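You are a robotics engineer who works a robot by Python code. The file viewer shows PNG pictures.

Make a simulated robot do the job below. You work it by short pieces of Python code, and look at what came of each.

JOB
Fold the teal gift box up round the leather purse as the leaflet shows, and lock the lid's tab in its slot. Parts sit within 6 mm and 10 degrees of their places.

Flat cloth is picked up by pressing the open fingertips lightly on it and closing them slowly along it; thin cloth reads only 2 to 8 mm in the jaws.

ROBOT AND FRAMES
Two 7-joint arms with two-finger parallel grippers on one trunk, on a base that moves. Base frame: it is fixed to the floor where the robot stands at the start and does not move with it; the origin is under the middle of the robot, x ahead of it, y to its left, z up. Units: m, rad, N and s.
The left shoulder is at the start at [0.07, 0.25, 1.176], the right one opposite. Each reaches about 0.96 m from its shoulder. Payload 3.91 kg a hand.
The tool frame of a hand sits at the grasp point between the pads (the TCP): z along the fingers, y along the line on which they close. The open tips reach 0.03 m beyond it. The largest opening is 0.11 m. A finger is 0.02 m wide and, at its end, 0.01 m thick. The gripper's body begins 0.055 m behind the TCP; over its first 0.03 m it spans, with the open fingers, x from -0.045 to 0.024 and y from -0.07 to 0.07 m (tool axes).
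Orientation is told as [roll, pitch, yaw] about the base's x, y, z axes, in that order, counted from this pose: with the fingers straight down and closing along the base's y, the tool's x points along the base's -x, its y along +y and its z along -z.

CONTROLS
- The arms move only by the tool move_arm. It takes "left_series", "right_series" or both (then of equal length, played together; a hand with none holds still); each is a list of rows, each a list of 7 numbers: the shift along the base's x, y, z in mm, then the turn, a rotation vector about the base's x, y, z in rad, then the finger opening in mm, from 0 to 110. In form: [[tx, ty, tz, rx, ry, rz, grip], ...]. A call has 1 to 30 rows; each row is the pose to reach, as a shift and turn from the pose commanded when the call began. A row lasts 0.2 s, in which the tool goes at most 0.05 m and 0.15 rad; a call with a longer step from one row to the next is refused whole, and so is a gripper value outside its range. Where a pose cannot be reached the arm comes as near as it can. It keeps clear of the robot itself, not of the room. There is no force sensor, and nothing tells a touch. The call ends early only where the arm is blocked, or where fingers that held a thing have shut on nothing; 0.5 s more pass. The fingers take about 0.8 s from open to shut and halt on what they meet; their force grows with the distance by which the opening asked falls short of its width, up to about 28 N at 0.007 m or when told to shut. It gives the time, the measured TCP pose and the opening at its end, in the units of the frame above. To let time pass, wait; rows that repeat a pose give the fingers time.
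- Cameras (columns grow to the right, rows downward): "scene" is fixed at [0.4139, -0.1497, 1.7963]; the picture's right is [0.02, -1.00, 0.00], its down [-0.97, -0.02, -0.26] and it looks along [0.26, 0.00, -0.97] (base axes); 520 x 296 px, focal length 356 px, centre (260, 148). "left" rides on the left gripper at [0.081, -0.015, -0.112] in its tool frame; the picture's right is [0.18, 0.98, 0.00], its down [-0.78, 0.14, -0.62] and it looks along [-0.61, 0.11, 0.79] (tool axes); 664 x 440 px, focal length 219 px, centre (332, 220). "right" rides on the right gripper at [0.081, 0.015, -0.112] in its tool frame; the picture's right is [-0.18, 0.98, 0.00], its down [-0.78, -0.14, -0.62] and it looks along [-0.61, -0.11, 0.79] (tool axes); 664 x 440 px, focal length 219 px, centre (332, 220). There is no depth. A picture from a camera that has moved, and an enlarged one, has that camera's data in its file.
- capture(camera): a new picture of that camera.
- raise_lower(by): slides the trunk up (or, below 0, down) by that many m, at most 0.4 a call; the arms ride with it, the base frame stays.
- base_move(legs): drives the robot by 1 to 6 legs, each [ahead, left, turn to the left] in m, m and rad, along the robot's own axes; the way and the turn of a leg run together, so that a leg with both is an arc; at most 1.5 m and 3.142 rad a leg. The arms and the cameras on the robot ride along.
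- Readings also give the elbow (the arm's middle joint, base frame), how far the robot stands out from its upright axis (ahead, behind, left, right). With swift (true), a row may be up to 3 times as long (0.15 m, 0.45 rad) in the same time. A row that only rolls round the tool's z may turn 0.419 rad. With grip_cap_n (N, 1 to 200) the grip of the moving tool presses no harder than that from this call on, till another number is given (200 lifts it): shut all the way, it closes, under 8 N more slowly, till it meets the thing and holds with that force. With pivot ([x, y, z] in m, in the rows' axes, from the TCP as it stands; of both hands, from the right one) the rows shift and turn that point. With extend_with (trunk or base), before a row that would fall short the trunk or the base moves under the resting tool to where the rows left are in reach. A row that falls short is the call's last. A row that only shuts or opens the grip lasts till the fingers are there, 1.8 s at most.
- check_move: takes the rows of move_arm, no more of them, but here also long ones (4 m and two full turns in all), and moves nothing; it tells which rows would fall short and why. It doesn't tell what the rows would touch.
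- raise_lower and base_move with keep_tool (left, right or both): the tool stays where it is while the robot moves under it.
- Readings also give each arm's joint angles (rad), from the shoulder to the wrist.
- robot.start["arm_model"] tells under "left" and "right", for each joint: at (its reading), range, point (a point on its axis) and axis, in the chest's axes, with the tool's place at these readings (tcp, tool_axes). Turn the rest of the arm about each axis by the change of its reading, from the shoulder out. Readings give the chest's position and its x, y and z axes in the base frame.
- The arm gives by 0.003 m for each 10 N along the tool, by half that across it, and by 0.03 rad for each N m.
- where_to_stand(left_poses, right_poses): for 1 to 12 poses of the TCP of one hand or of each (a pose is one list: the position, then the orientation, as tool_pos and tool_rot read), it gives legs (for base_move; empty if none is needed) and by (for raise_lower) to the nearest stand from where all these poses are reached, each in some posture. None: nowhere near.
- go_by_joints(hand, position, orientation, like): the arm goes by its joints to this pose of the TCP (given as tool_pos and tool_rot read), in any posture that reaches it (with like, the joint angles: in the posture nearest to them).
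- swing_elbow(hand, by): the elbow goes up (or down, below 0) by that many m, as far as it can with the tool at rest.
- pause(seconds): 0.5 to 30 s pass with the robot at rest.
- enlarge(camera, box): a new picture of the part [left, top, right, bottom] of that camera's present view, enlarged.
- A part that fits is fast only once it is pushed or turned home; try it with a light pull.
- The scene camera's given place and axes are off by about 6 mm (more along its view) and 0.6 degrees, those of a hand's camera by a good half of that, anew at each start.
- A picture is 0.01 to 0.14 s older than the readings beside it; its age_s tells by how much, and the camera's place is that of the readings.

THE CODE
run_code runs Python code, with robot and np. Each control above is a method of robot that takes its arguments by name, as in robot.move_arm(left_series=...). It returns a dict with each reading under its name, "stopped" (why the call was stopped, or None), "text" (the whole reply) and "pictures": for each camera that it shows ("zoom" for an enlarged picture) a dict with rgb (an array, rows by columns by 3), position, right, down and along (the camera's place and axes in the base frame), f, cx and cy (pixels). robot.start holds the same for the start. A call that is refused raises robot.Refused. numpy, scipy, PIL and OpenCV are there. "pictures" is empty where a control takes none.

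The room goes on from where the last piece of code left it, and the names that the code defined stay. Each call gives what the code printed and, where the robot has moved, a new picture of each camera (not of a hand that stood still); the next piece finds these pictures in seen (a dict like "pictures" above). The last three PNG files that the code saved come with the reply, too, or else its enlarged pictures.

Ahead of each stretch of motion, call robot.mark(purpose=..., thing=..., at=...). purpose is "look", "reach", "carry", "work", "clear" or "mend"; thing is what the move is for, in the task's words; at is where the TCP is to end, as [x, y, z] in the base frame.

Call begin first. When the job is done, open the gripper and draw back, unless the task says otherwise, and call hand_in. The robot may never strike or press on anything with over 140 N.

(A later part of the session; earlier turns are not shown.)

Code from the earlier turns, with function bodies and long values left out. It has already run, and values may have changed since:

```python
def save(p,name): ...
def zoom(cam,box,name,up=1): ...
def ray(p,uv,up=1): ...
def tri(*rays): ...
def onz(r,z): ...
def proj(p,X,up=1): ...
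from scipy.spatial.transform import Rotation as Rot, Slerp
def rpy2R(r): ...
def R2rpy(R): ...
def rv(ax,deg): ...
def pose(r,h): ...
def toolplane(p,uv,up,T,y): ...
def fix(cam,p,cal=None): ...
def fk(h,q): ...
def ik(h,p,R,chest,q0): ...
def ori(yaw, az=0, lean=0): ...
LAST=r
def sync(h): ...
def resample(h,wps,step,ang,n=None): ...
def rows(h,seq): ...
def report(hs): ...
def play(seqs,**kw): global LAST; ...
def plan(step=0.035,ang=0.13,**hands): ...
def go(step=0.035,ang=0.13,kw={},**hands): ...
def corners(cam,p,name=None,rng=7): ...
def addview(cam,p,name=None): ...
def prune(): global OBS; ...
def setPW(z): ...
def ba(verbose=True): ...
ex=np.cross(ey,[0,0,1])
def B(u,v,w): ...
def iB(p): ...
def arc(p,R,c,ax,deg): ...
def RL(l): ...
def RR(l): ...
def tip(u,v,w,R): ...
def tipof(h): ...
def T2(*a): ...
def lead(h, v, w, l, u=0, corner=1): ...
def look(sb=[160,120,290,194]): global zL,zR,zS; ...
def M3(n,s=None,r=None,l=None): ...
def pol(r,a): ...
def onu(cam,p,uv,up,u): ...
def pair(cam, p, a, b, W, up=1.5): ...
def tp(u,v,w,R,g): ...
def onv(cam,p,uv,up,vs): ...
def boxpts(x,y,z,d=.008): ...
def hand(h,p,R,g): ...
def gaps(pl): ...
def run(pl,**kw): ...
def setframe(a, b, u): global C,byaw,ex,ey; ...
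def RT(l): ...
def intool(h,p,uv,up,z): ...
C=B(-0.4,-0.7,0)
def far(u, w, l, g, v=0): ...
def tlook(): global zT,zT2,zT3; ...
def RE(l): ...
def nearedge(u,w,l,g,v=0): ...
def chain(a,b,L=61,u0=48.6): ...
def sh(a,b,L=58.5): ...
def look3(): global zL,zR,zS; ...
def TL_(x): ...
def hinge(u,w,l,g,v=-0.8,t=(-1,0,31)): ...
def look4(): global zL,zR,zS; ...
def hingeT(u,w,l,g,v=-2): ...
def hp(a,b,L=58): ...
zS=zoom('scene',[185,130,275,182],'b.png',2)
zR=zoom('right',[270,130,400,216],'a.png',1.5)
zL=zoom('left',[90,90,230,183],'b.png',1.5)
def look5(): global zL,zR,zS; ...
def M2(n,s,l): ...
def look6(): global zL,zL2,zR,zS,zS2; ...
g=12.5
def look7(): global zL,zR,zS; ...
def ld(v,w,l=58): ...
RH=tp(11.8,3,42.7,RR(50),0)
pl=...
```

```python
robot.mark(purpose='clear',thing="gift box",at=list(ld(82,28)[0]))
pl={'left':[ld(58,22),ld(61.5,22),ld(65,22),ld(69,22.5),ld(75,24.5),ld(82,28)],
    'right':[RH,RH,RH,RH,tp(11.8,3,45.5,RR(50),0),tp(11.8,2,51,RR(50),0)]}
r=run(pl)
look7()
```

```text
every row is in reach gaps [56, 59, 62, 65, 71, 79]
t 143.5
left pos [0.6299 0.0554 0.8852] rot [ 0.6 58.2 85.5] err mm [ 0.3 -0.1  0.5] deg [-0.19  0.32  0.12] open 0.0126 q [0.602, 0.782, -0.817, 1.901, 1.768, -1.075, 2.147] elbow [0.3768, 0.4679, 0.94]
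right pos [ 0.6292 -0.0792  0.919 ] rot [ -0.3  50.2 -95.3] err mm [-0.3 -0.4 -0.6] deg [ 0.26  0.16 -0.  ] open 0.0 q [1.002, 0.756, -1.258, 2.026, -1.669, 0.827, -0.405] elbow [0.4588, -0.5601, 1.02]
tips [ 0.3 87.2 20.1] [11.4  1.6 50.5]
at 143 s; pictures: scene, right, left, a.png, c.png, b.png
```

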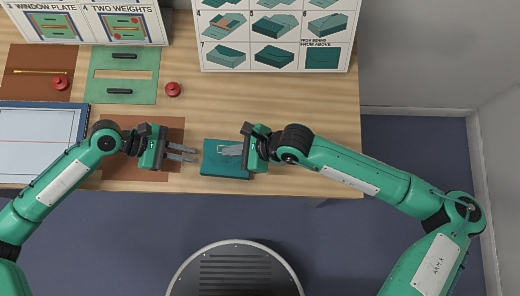

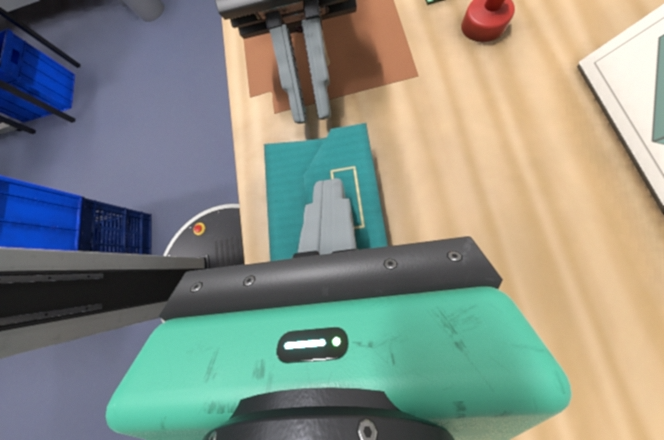

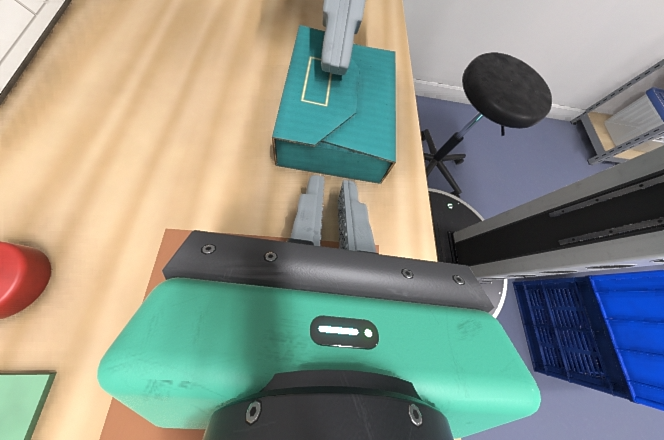

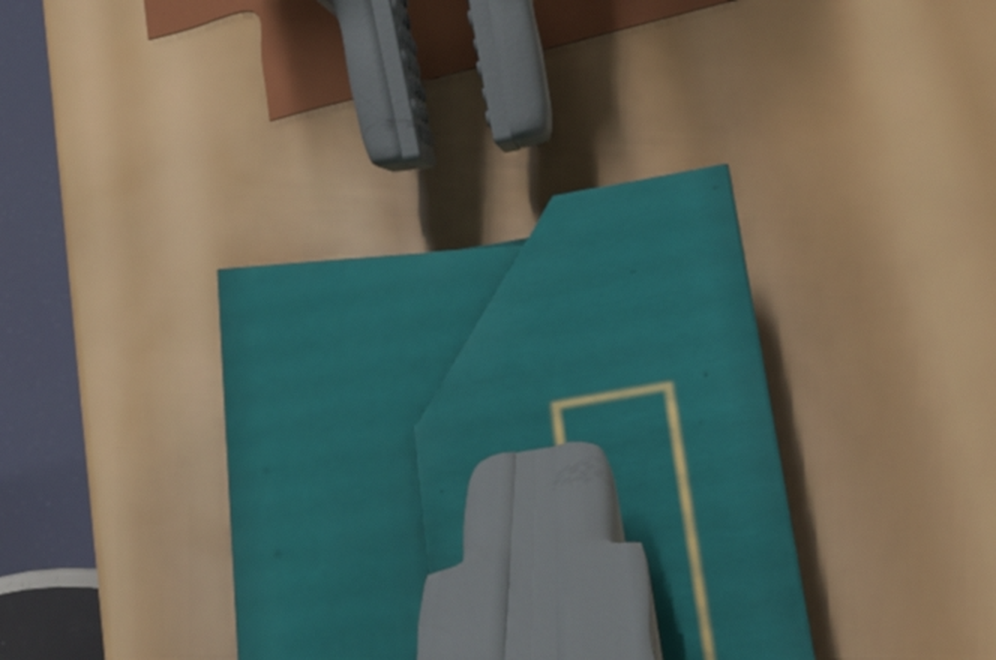

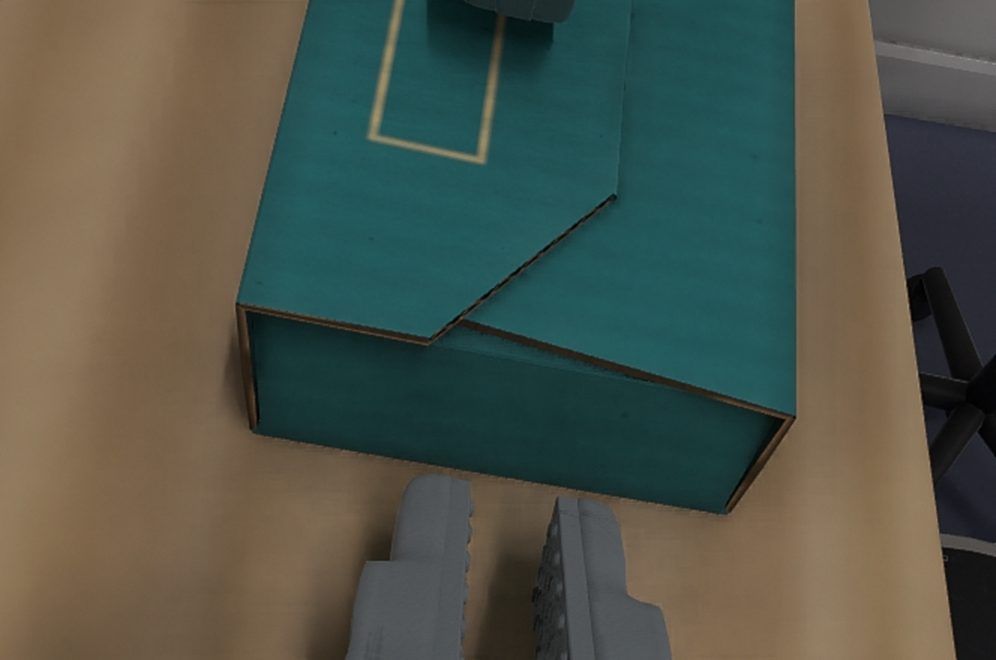

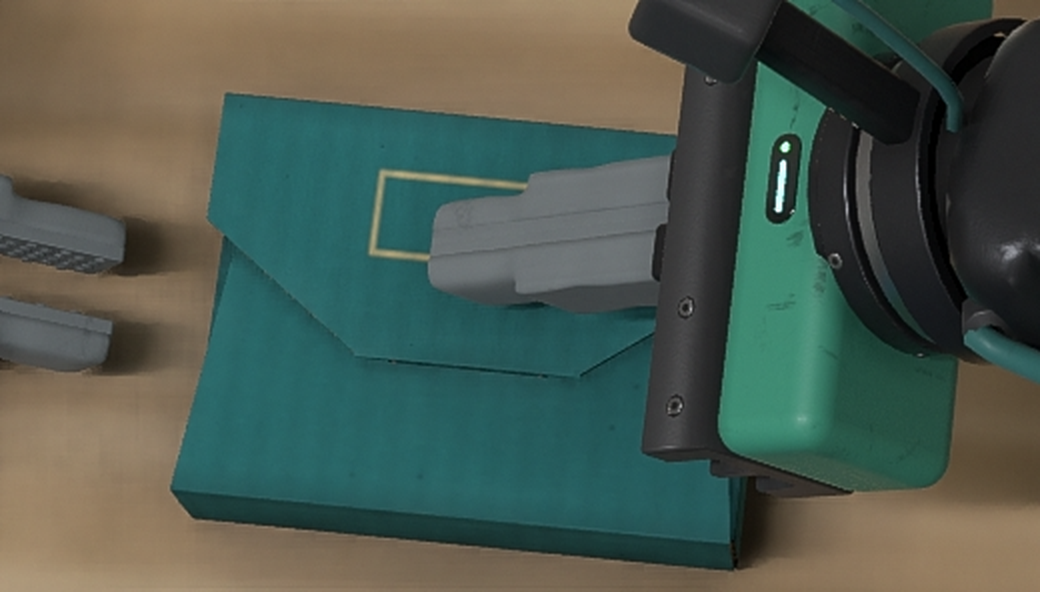

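```python
z1=zoom('scene',[194,144,216,160],'b.png',2)
z2=zoom('left',[265,125,405,195],'c.png',1.5)
for uv in [(222,240),(212,325)]: print('L crease',iB(onz(ray(fix('scene',zS),uv,2),C[2]+.031)))
for uv in [(193,518),(734,570)]: print('front bottom',iB(onz(ray(fix('scene',zS),uv,2),C[2]+.0015)))
for uv in [(171,490),(730,540)]: print('front top',iB(onz(ray(fix('scene',zS),uv,2),C[2]+.034)))
for uv in [(440,347),(640,381)]: print('L crease (left cam)',iB(onz(ray(fix('left',zL),uv,1.5),C[2]+.033)))
for uv in [(253,433),(727,514)]: print('L foot (left cam)',iB(onz(ray(fix('left',zL),uv,1.5),C[2]+.0025)))
M3('panel FL',(171,490),(218,270),(796,416));M3('lid BL',(225,93),(728,164),(237,303))
```

```text
L crease [13.4 59.4 31. ]
L crease [-6.8 58.8 31. ]
front bottom [-47.   62.1   1.5]
front bottom [-46.1 -65.3   1.5]
front top [-46.3  62.   34. ]
front top [-44.7 -65.2  34. ]
L crease (left cam) [14.8 58.5 33. ]
L crease (left cam) [-19.   57.8  33. ]
L foot (left cam) [46.9 61.6  2.5]
L foot (left cam) [-46.   61.2   2.5]
panel FL [-45.   61.8  35.4] [1.5, 1.8, 0.8]
lid BL [47.2 62.  38.3] [0.8, 1.5, 0.8]
at 143 s; pictures: b.png, c.png
```

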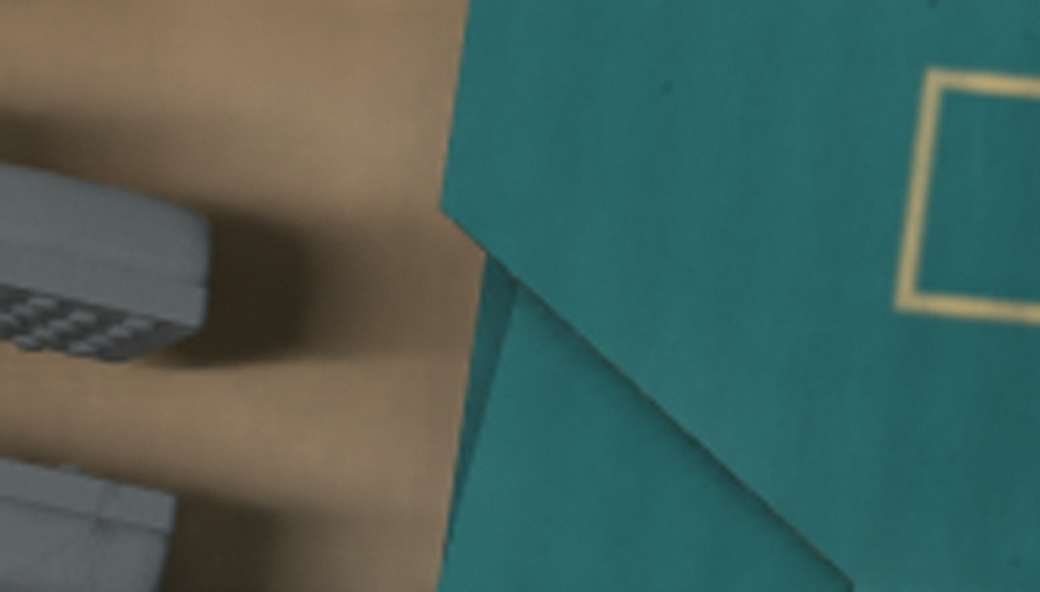

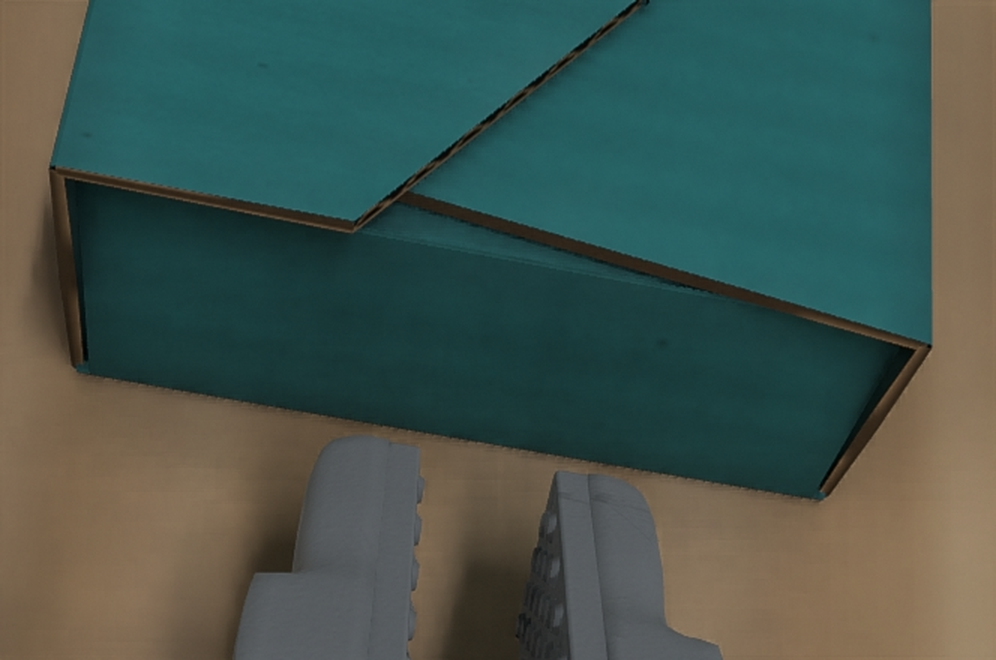

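```python
def edge(p,rows_,x0,x1):
    im=p['rgb'].astype(float);s=im[...,0]-im[...,1];out=[]
    for y in rows_:
        l=s[y,x0:x1];m=(l[:4].mean()+l[-4:].mean())/2
        i=np.where((l[:-1]-m)*(l[1:]-m)<=0)[0][0];out.append((x0+i+(l[i]-m)/(l[i]-l[i+1])+.5,y+.5))
    return out
for uv in edge(z1,[135,160,185,210,230],200,270): print('crease',iB(onz(ray(fix('scene',z1),uv,1),C[2]+.031)))
for uv in edge(z1,[10,40,70,95],200,270): print('lid edge',iB(onz(ray(fix('scene',z1),uv,1),C[2]+.0365)))
# left cam: crease line and foot
print('L cam',iB(np.array(fix('left',z2)['position'])))
for w in (30,31,32,33,34):
    print(w,[iB(onz(ray(fix('left',z2),uv,1.5),C[2]+w/1000)) for uv in [(400,240),(650,284)]])
for w in (1,2,3,4):
    print(w,[iB(onz(ray(fix('left',z2),uv,1.5),C[2]+w/1000)) for uv in [(80,374),(820,500)]])
for w in (36,37,38,39):
    print(w,[iB(onz(ray(fix('left',z2),uv,1.5),C[2]+w/1000)) for uv in [(55,167),(355,221)]])
z3=zoom('left',[370,148,402,188],'c.png',1.5)
z4=zoom('left',[266,130,298,170],'a.png',1.5)
z5=zoom('left',[308,136,368,162],'b.png',1.5)
```

```text
crease [13. 59. 31.]
crease [ 8.7 59.1 31. ]
crease [ 4.5 59.1 31. ]
crease [ 0.3 59.  31. ]
crease [-3.1 59.  31. ]
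lid edge [32.5 62.6 36.5]
lid edge [27.4 62.5 36.5]
lid edge [22.3 62.5 36.5]
lid edge [18.  62.5 36.5]
L cam [ 14.7 164.8 167.3]
30 [array([11.7, 56. , 30. ]), array([-15.7,  55.6,  30. ])]
31 [array([11.8, 56.8, 31. ]), array([-15.5,  56.4,  31. ])]
32 [array([11.8, 57.6, 32. ]), array([-15.2,  57.2,  32. ])]
33 [array([11.8, 58.4, 33. ]), array([-15.,  58.,  33.])]
34 [array([11.8, 59.2, 34. ]), array([-14.8,  58.8,  34. ])]
1 [array([46.7, 61. ,  1. ]), array([-46.1,  60.5,   1. ])]
2 [array([46.5, 61.6,  2. ]), array([-45.8,  61.1,   2. ])]
3 [array([46.3, 62.2,  3. ]), array([-45.4,  61.8,   3. ])]
4 [array([46.1, 62.8,  4. ]), array([-45. ,  62.4,   4. ])]
36 [array([46.7, 59.8, 36. ]), array([16.7, 59.5, 36. ])]
37 [array([46.5, 60.6, 37. ]), array([16.7, 60.3, 37. ])]
38 [array([46.2, 61.4, 38. ]), array([16.6, 61.1, 38. ])]
39 [array([46. , 62.2, 39. ]), array([16.6, 61.9, 39. ])]
at 143 s; pictures: c.png, a.png, b.png
```

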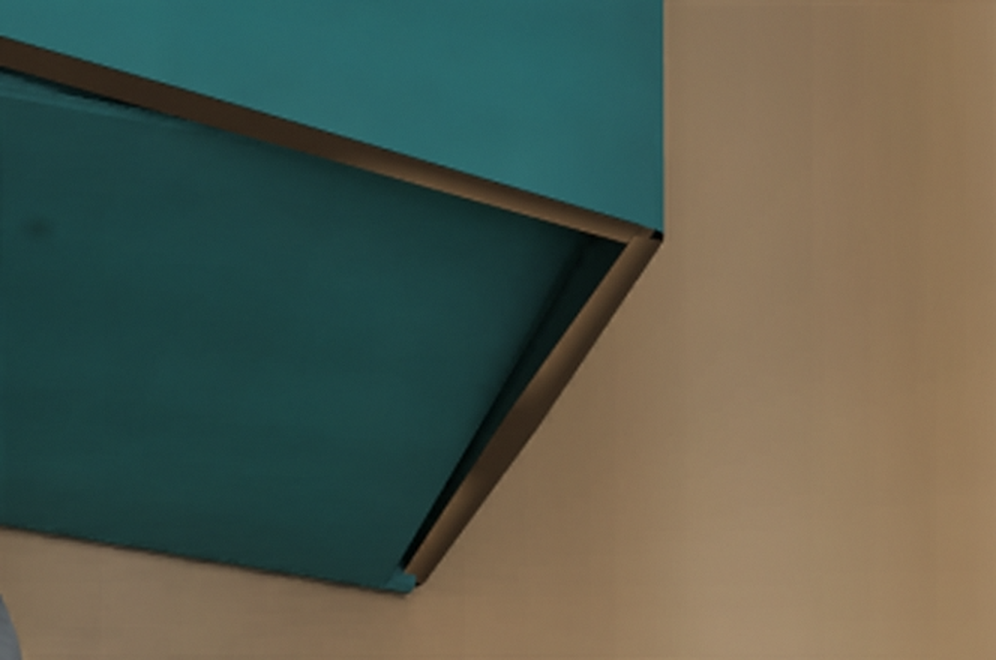

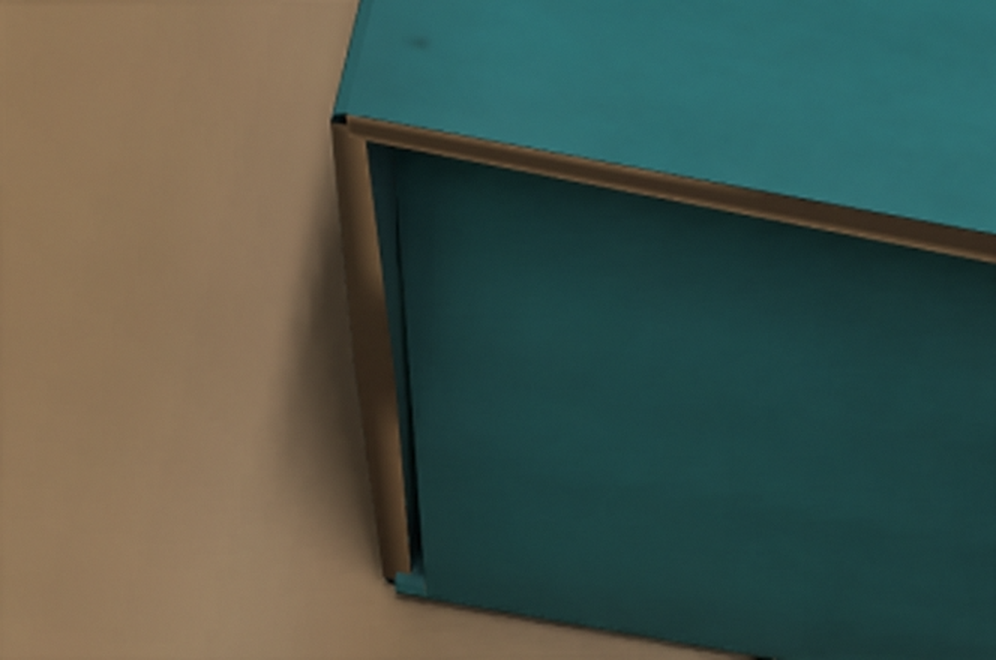

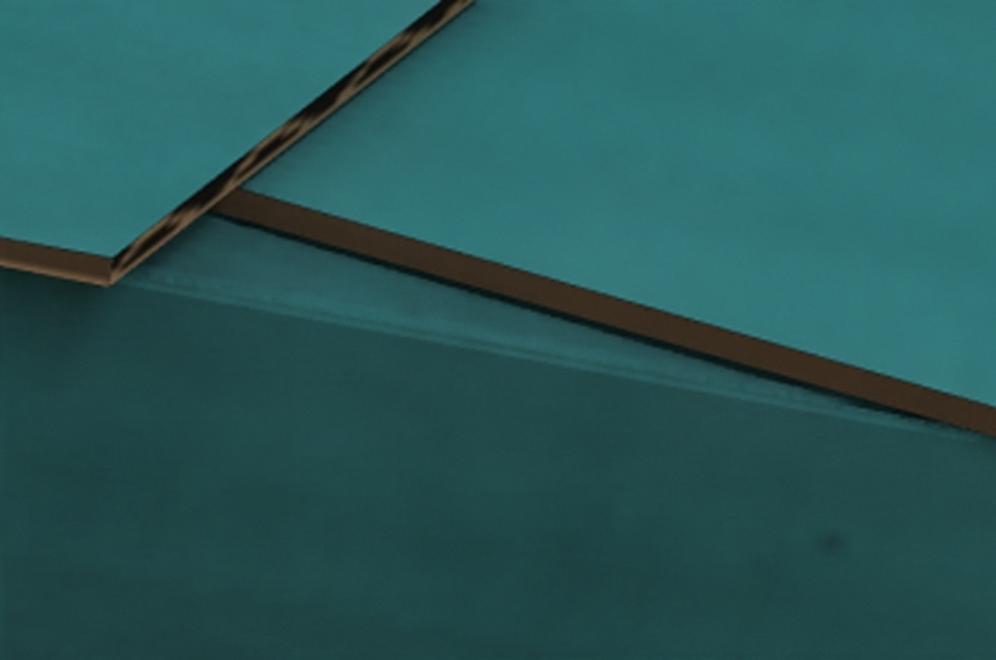

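```python
r=robot.pause(seconds=4)
z1=zoom('scene',[194,144,216,160],'b.png',2)
for uv in edge(z1,[135,160,185,210],200,270): print('crease',iB(onz(ray(fix('scene',z1),uv,1),C[2]+.031)))
for uv in edge(z1,[10,40,70,95],200,270): print('lid edge',iB(onz(ray(fix('scene',z1),uv,1),C[2]+.0365)))
z6=zoom('scene',[195,36,355,76],'a.png',2.5)
```

```text
crease [13. 59. 31.]
crease [ 8.7 59.1 31. ]
crease [ 4.5 59.1 31. ]
crease [ 0.3 59.  31. ]
lid edge [32.5 62.6 36.5]
lid edge [27.4 62.5 36.5]
lid edge [22.3 62.5 36.5]
lid edge [18.  62.5 36.5]
at 147 s; pictures: scene, b.png, a.png
```

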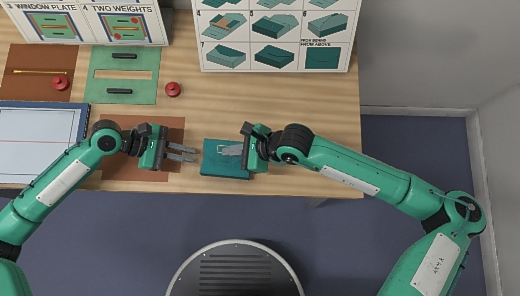

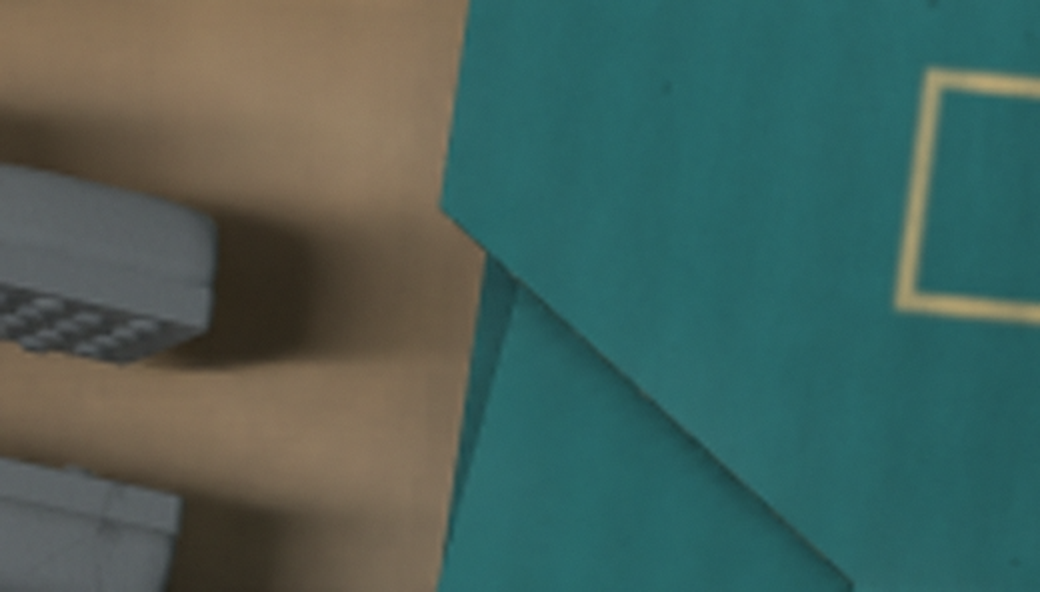

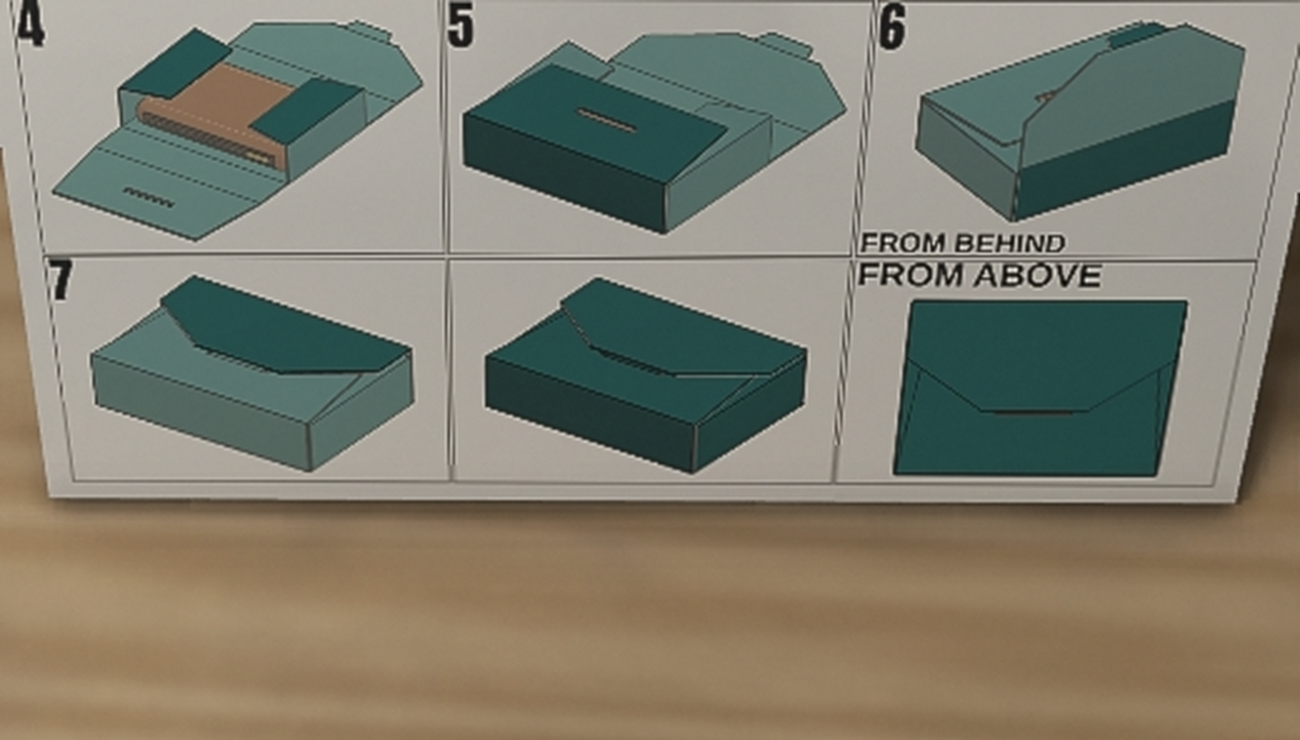

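```python
RC=Rot.from_rotvec([0,0,np.radians(-8)]).as_matrix()@RL(64)
sg=-np.sign(RC[:,1]@ex)
def cp(u,v,w,R=RC,g=50): return (B(u,v,w)-0.03*R[:,2]+0.01*R[:,0]-sg*g/2000*R[:,1],R,g)
def cornernow(g=50):
    p,R=pose(LAST,'left');return iB(p+0.03*R[:,2]-0.01*R[:,0]+sg*g/2000*R[:,1])
for uv in [(517,281),(490,380),(462,480)]: print('panel edge',iB(onz(ray(fix('scene',z1),uv,2),C[2]+.0347)))
for uv in [(441,207),(485,251),(517,280)]: print('lid edge',iB(onz(ray(fix('scene',z1),uv,2),C[2]+.0365)))
def Rm(f): return Rot.from_rotvec([0,0,np.radians(-8*f)]).as_matrix()@RL(58+6*f)
print(cornernow(12.5))
robot.mark(purpose='mend',thing="gift box's left side wall",at=list(cp(8.5,57,39.5)[0]))
pl={'left':[cp(-4,91,20,Rm(.15),20),cp(0,86,33,Rm(.45),33),cp(4.5,76,42,Rm(.75),45),cp(7.5,64,44,Rm(1),50),cp(8.5,58,42,RC,50),cp(8.5,57,39.5)],
    'right':[tp(11.8,2,51,RR(50),0)]}
r=run(pl);print(cornernow())
def look8():
    global z1,zR,zL
    zR=zoom('right',[290,105,360,152],'a.png',1.5);zL=zoom('left',[320,150,440,230],'c.png',1.5);z1=zoom('scene',[194,144,216,160],'b.png',2)
look8()
```

```text
panel edge [11.6 55.7 34.7]
panel edge [ 3.1 56.7 34.7]
panel edge [-5.4 57.8 34.7]
lid edge [16.7 62.4 36.5]
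lid edge [13.4 58.3 36.5]
lid edge [11.2 55.4 36.5]
[-6.  92.4 11.6]
every row is in reach gaps [74, 67, 58, 47, 40, 39]
t 148.9
left pos [0.6636 0.0137 0.912 ] rot [ 0.2 64.  77.1] err mm [ 1.  -1.9  1.1] deg [ 0.02  0.07 -0.03] open 0.0498 q [0.703, 0.621, -0.815, 1.726, 1.892, -1.21, 2.023] elbow [0.4263, 0.4228, 0.9301]
right pos [ 0.6291 -0.0792  0.9192] rot [ -0.3  50.4 -95.3] err mm [-0.4 -0.4 -0.4] deg [ 0.38  0.19 -0.02] open 0.0 q [1.002, 0.756, -1.258, 2.028, -1.669, 0.827, -0.403] elbow [0.4588, -0.5601, 1.02]
tips [33.8 47.4 49.5] [11.3  1.6 50.8]
[ 9.6 55.3 40.6]
at 149 s; pictures: scene, left, a.png, c.png, b.png
```

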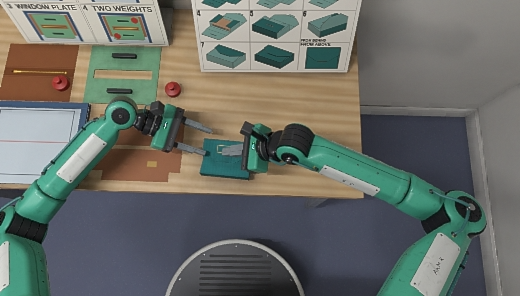

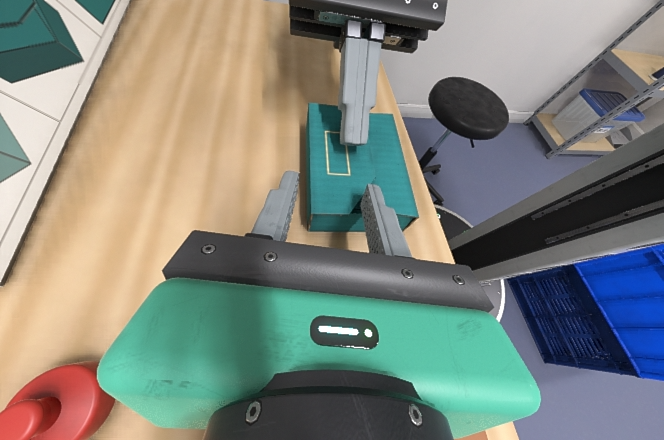

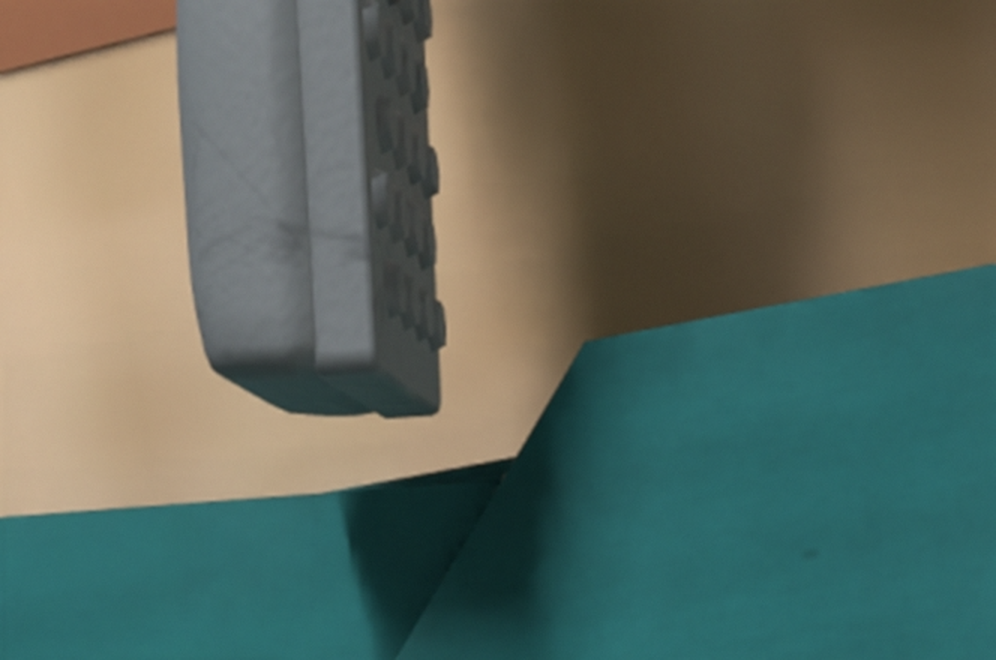

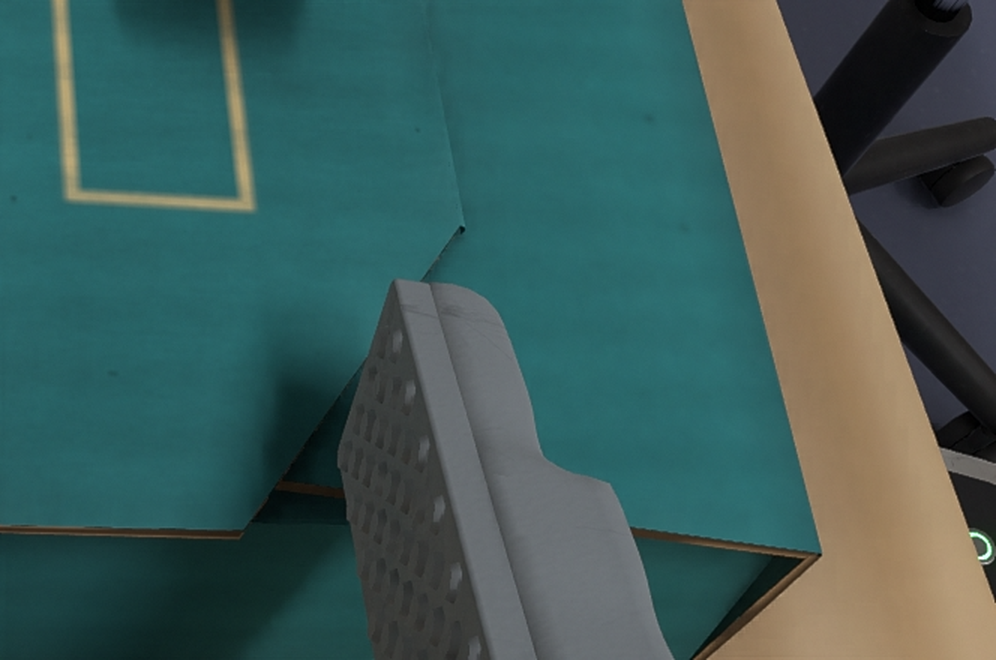

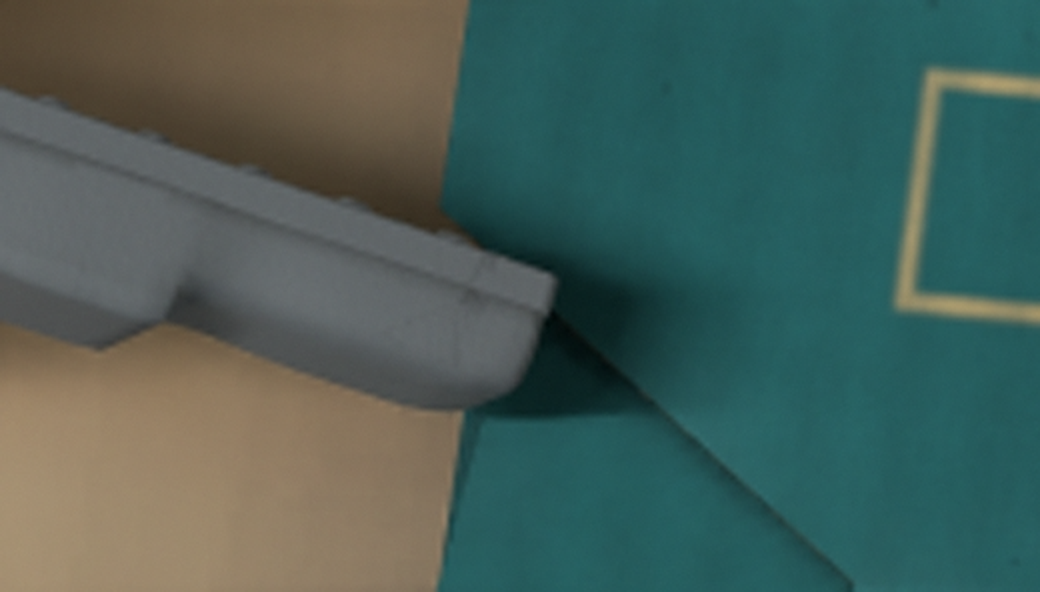

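```python
def M8(n,s,r,l):
    a=[]
    if s: a.append(('scene',z1,s,2))
    if r: a.append(('right',zR,r,1.5))
    if l: a.append(('left',zL,l,1.5))
    x=T2(*a);print(n,*x);return x[0]
a=M8('pad upper',(558,274),(374,362),(395,280))
b=M8('lid shoulder',(441,207),(585,341),(243,531))
a2=M8('pad upper',None,(374,362),(395,280))
b2=M8('lid shoulder',None,(585,341),(243,531))
p,R=pose(LAST,'left');dx=iB(C+0.02*R[:,0]);print(dx)
print('lower corner (scene frame)',a2-b2+np.array([16.7,62.4,36.5])-dx)
# lower corner by right cam: intersect the ray with the line a2 - t*x
o,d=ray(fix('right',zR),(439,413),1.5)
x,e=tri((o,d),(B(*a2),-R[:,0]));print(iB(x)-b2+np.array([16.7,62.4,36.5]),e,np.linalg.norm(iB(x)-a2))
```

```text
pad upper [ 7.7 47.9 60. ] [1.0, 0.9, 0.3]
lid shoulder [17.6 62.1 38. ] [1.2, 1.1, 0.4]
pad upper [ 8.3 47.9 60.6] [0.3, 0.3]
lid shoulder [18.3 62.  38.8] [0.4, 0.4]
[-1.2 -8.7 18. ]
lower corner (scene frame) [ 7.9 57.  40.3]
[ 8.  57.5 39.1] [np.float64(0.0), np.float64(0.0)] 21.330025785263366
at 149 s; pictures: none, as the robot has not moved
```

```python
robot.mark(purpose='mend',thing="gift box's left side wall",at=list(cp(9,56.5,31.5)[0]))
RH=tp(11.8,2,42.5,RR(50),0)
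pl={'left':[cp(8.8,56.7,36.5),cp(9,56.5,33.8),cp(9,56.5,31.5)],
    'right':[tp(11.8,2,48,RR(50),0),tp(11.8,2,45.5,RR(50),0),RH]}
r=run(pl);print(cornernow());look8()
```

```text
every row is in reach gaps [39, 39, 39]
t 149.9
left pos [0.6632 0.0139 0.9052] rot [ 0.1 64.2 76.9] err mm [ 0.2 -1.1  2.3] deg [-0.21  0.1  -0.09] open 0.0498 q [0.695, 0.618, -0.819, 1.717, 1.89, -1.206, 2.007] elbow [0.4245, 0.4205, 0.9281]
right pos [ 0.6294 -0.0796  0.9132] rot [ -0.1  50.6 -95.2] err mm [-0.1 -0.8  2.1] deg [ 0.6   0.02 -0.08] open 0.0 q [0.99, 0.756, -1.262, 2.019, -1.672, 0.817, -0.417] elbow [0.4575, -0.5631, 1.0157]
tips [33.3 47.5 42.9] [11.8  1.4 44.9]
[ 9.2 55.4 33.9]
at 150 s; pictures: scene, right, left, a.png, c.png, b.png
```

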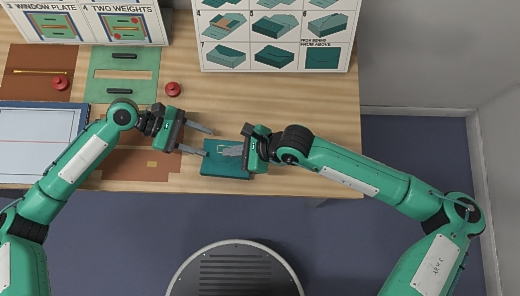

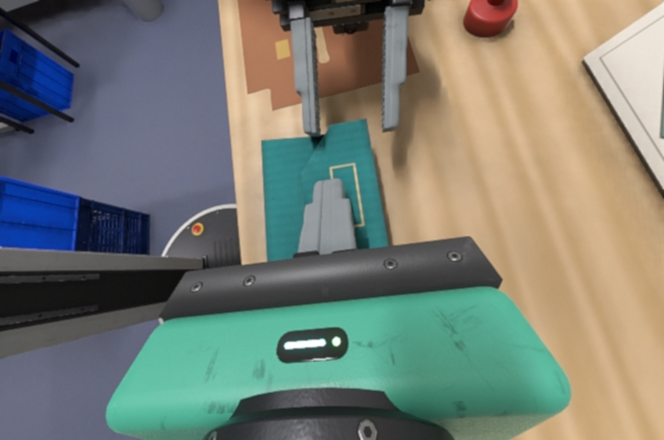

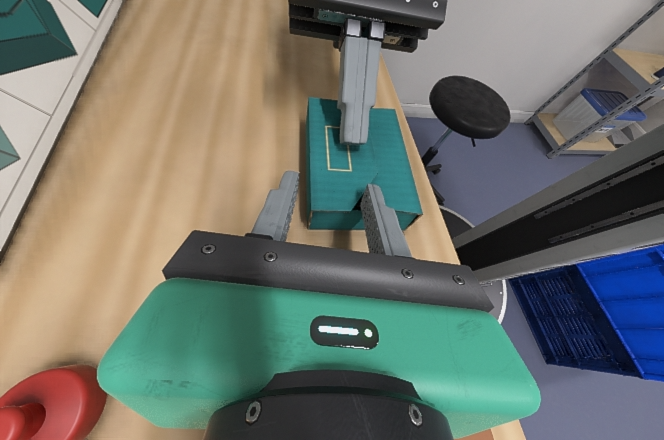

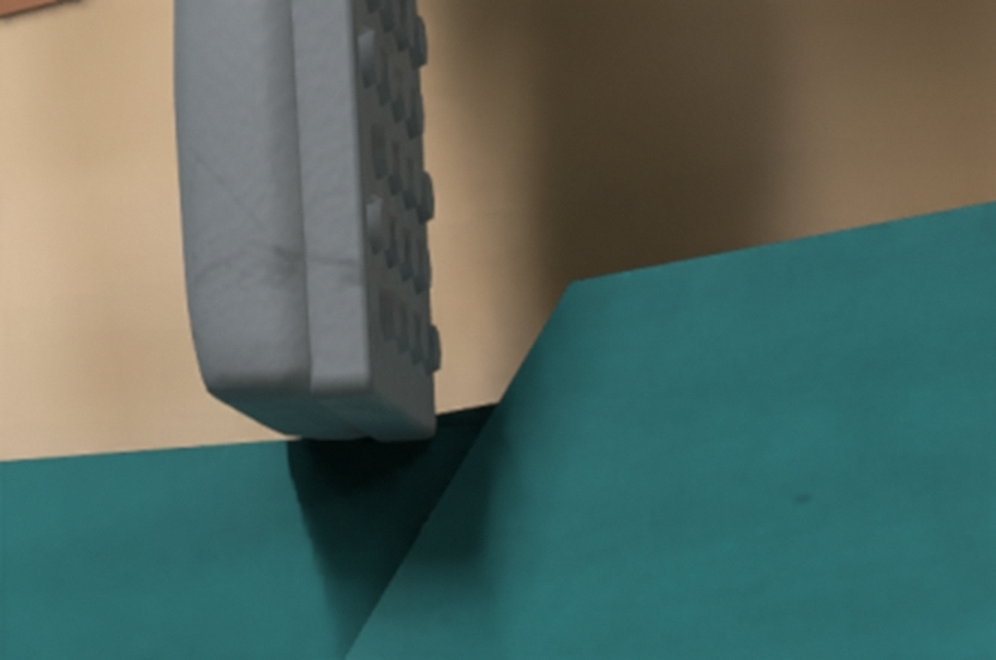

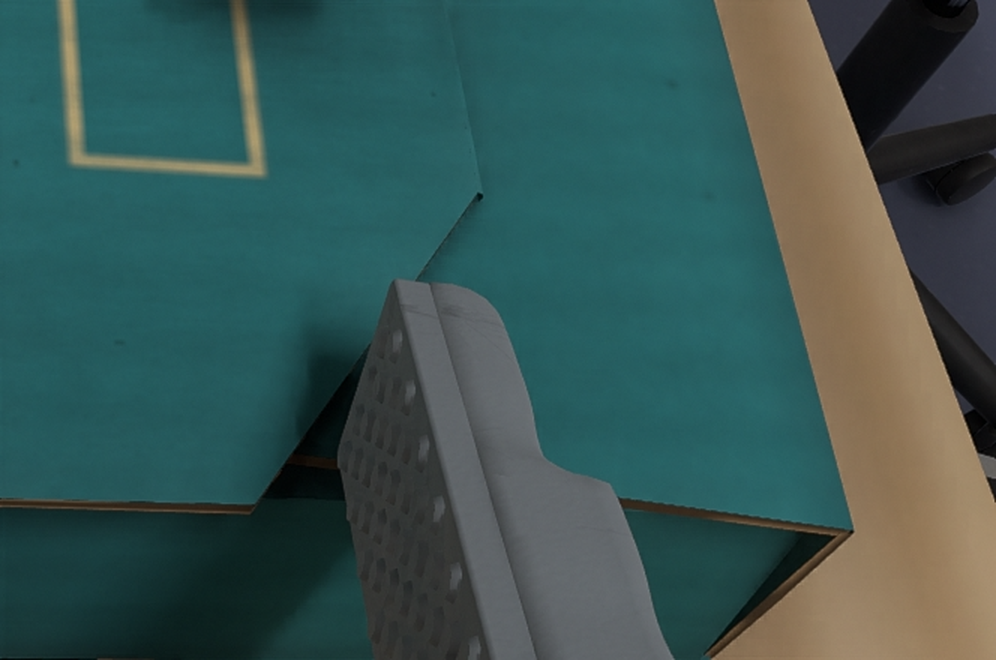

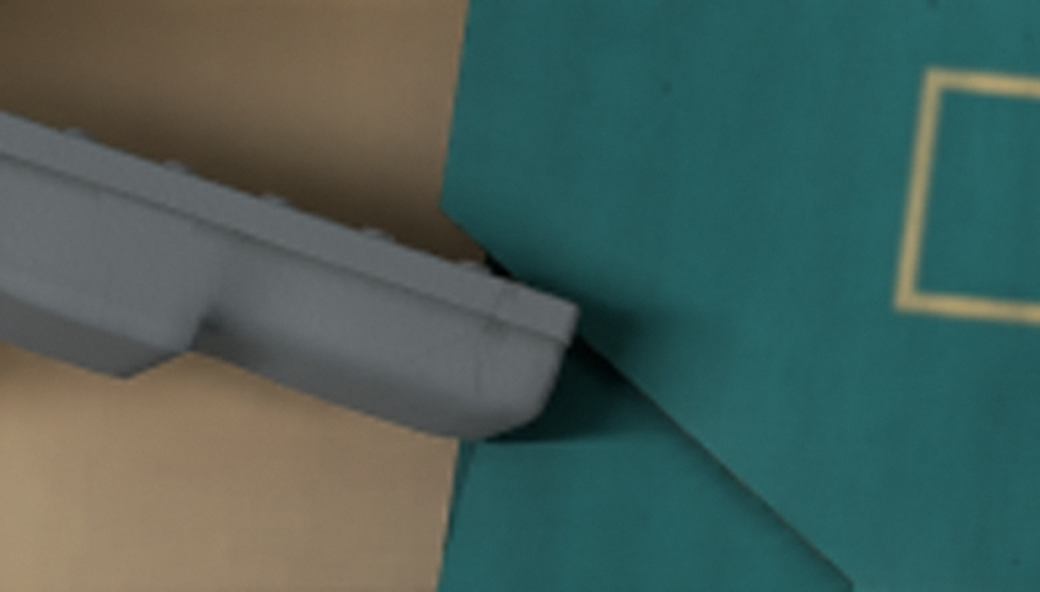

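```python
robot.mark(purpose='mend',thing="gift box's left side wall",at=list(cp(9,61.3,29.8)[0]))
pl={'left':[cp(9,56.6,30),cp(9,57.5,29.6),cp(9,58.8,29.6),cp(9,60.1,29.7),cp(9,61.3,29.8)],
    'right':[RH]}
r=run(pl);print(cornernow());look8()
```

```text
every row is in reach gaps [39, 40, 41, 43, 44]
t 151.1
left pos [0.6642 0.0177 0.9029] rot [ 0.6 64.3 77.3] err mm [ 0.7 -2.1  1.7] deg [-0.28  0.32 -0.16] open 0.0495 q [0.689, 0.625, -0.813, 1.712, 1.897, -1.211, 1.998] elbow [0.4222, 0.4209, 0.926]
right pos [ 0.6298 -0.0797  0.9131] rot [ -0.1  50.6 -95.2] err mm [ 0.3 -0.9  2. ] deg [ 0.59 -0.02 -0.12] open 0.0 q [0.99, 0.756, -1.262, 2.019, -1.67, 0.815, -0.419] elbow [0.4575, -0.5631, 1.0157]
tips [33.9 51.4 40.6] [12.2  1.3 44.8]
[ 9.8 59.2 31.7]
at 151 s; pictures: scene, left, a.png, c.png, b.png
```

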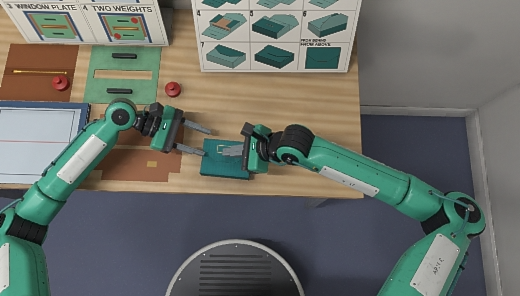

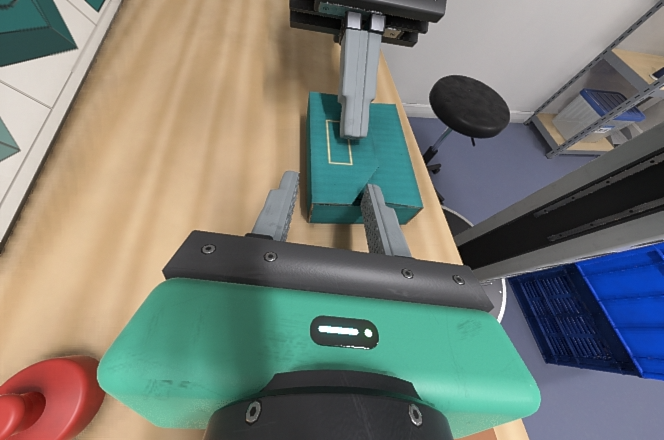

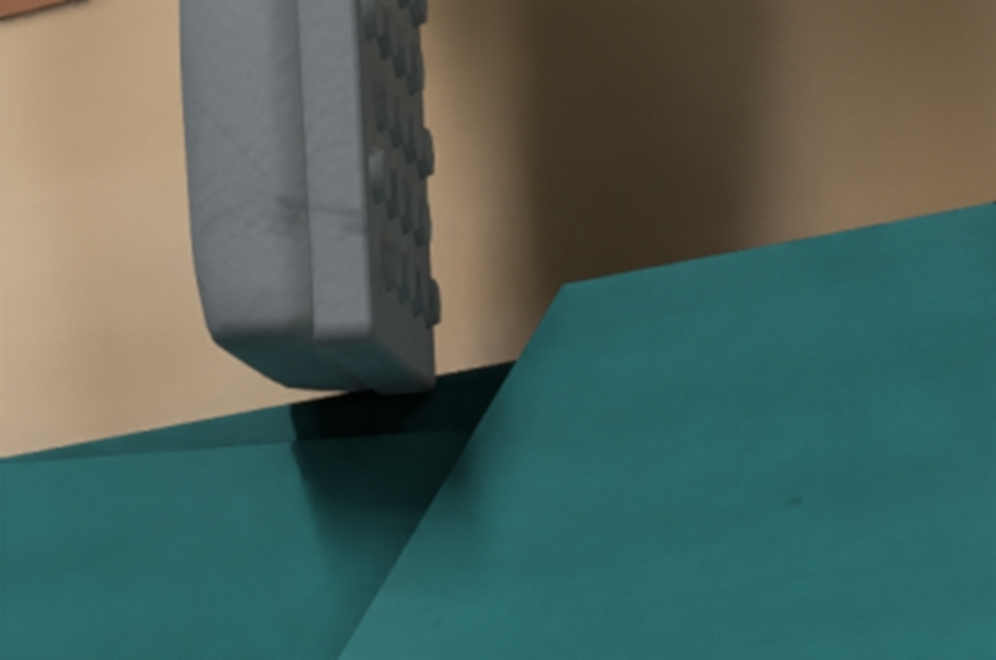

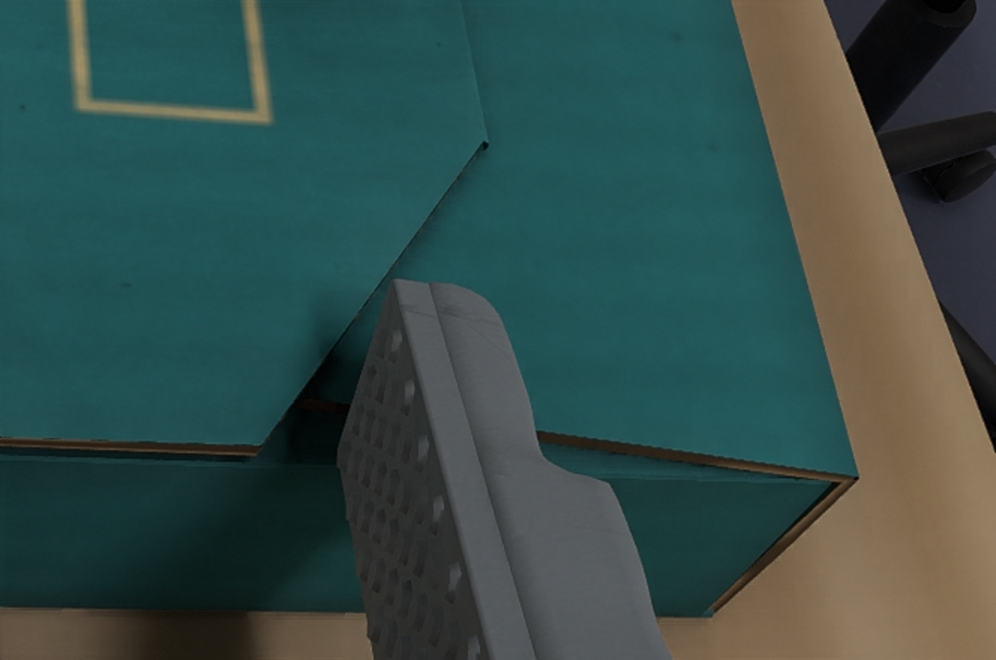

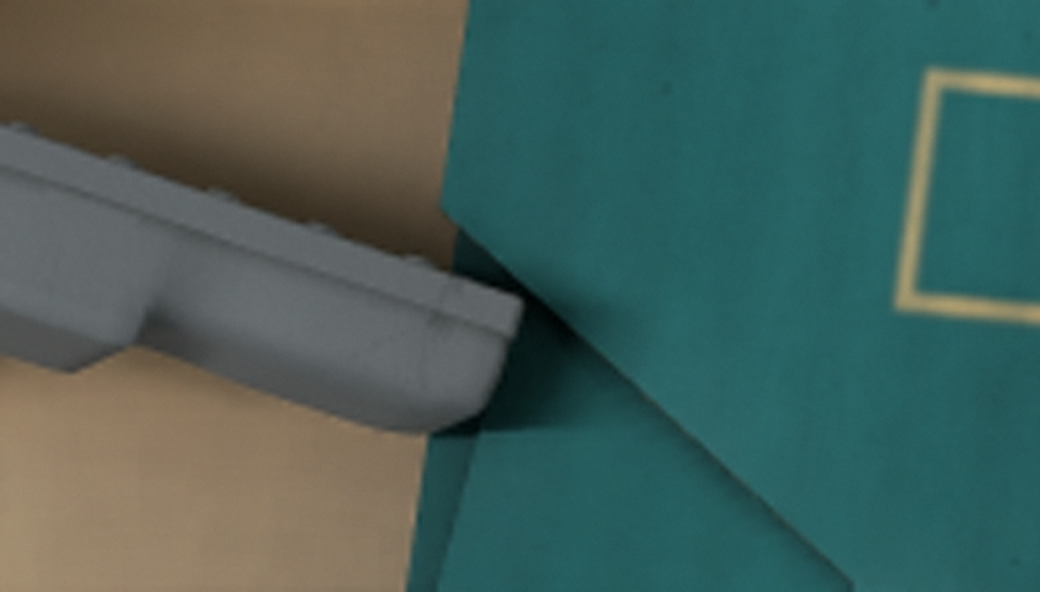

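```python
for uv in edge(z1,[235,260,285],185,215): print('crease',iB(onz(ray(fix('scene',z1),uv,1),C[2]+.031)))
Lend=tp(20,135,130,RL(52),80);Rend=tp(8,-125,130,RR(50),80)
robot.mark(purpose='clear',thing="gift box",at=list(Rend[0]))
pl={'left':[cp(9,62,31.5),cp(9,62.5,36),cp(9,66,46),tp(31,72,75,Rm(.7),58),tp(27,97,98,Rm(.3),68),tp(23,120,118,RL(56),76),Lend],
    'right':[RH,tp(11.8,2,45,RR(50),0),tp(11.5,-4,56,RR(50),10),tp(11,-30,77,RR(50),32),tp(10,-68,98,RR(50),55),tp(9,-104,118,RR(50),72),Rend]}
r=run(pl)
zR=zoom('right',[240,110,420,230],'a.png',1.5);zL=zoom('left',[250,120,430,240],'c.png',1.5);zS=zoom('scene',[185,130,275,182],'b.png',2)
```

```text
crease [-4.2 61.8 31. ]
crease [-8.4 61.7 31. ]
crease [-12.6  61.7  31. ]
every row is in reach gaps [44, 45, 54, 90, 152, 211, 247]
t 153.5
left pos [0.6524 0.0982 1.0001] rot [ 0.3 52.1 85.2] err mm [-1.1 -1.2  2.3] deg [-0.06  0.22 -0.01] open 0.0797 q [0.826, 0.852, -0.754, 1.939, 1.847, -1.271, 2.323] elbow [0.4091, 0.4935, 1.0013]
right pos [ 0.6142 -0.2068  0.9994] rot [ -0.3  50.4 -95.6] err mm [-0.3 -1.9  0.8] deg [ 0.38  0.15 -0.29] open 0.0802 q [1.047, 1.091, -1.107, 2.14, -1.299, 0.93, -0.63] elbow [0.3773, -0.6458, 1.084]
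tips [ 18.9 133.6 132.4] [   7.9 -126.8  131. ]
at 154 s; pictures: scene, right, left, a.png, c.png, b.png
```

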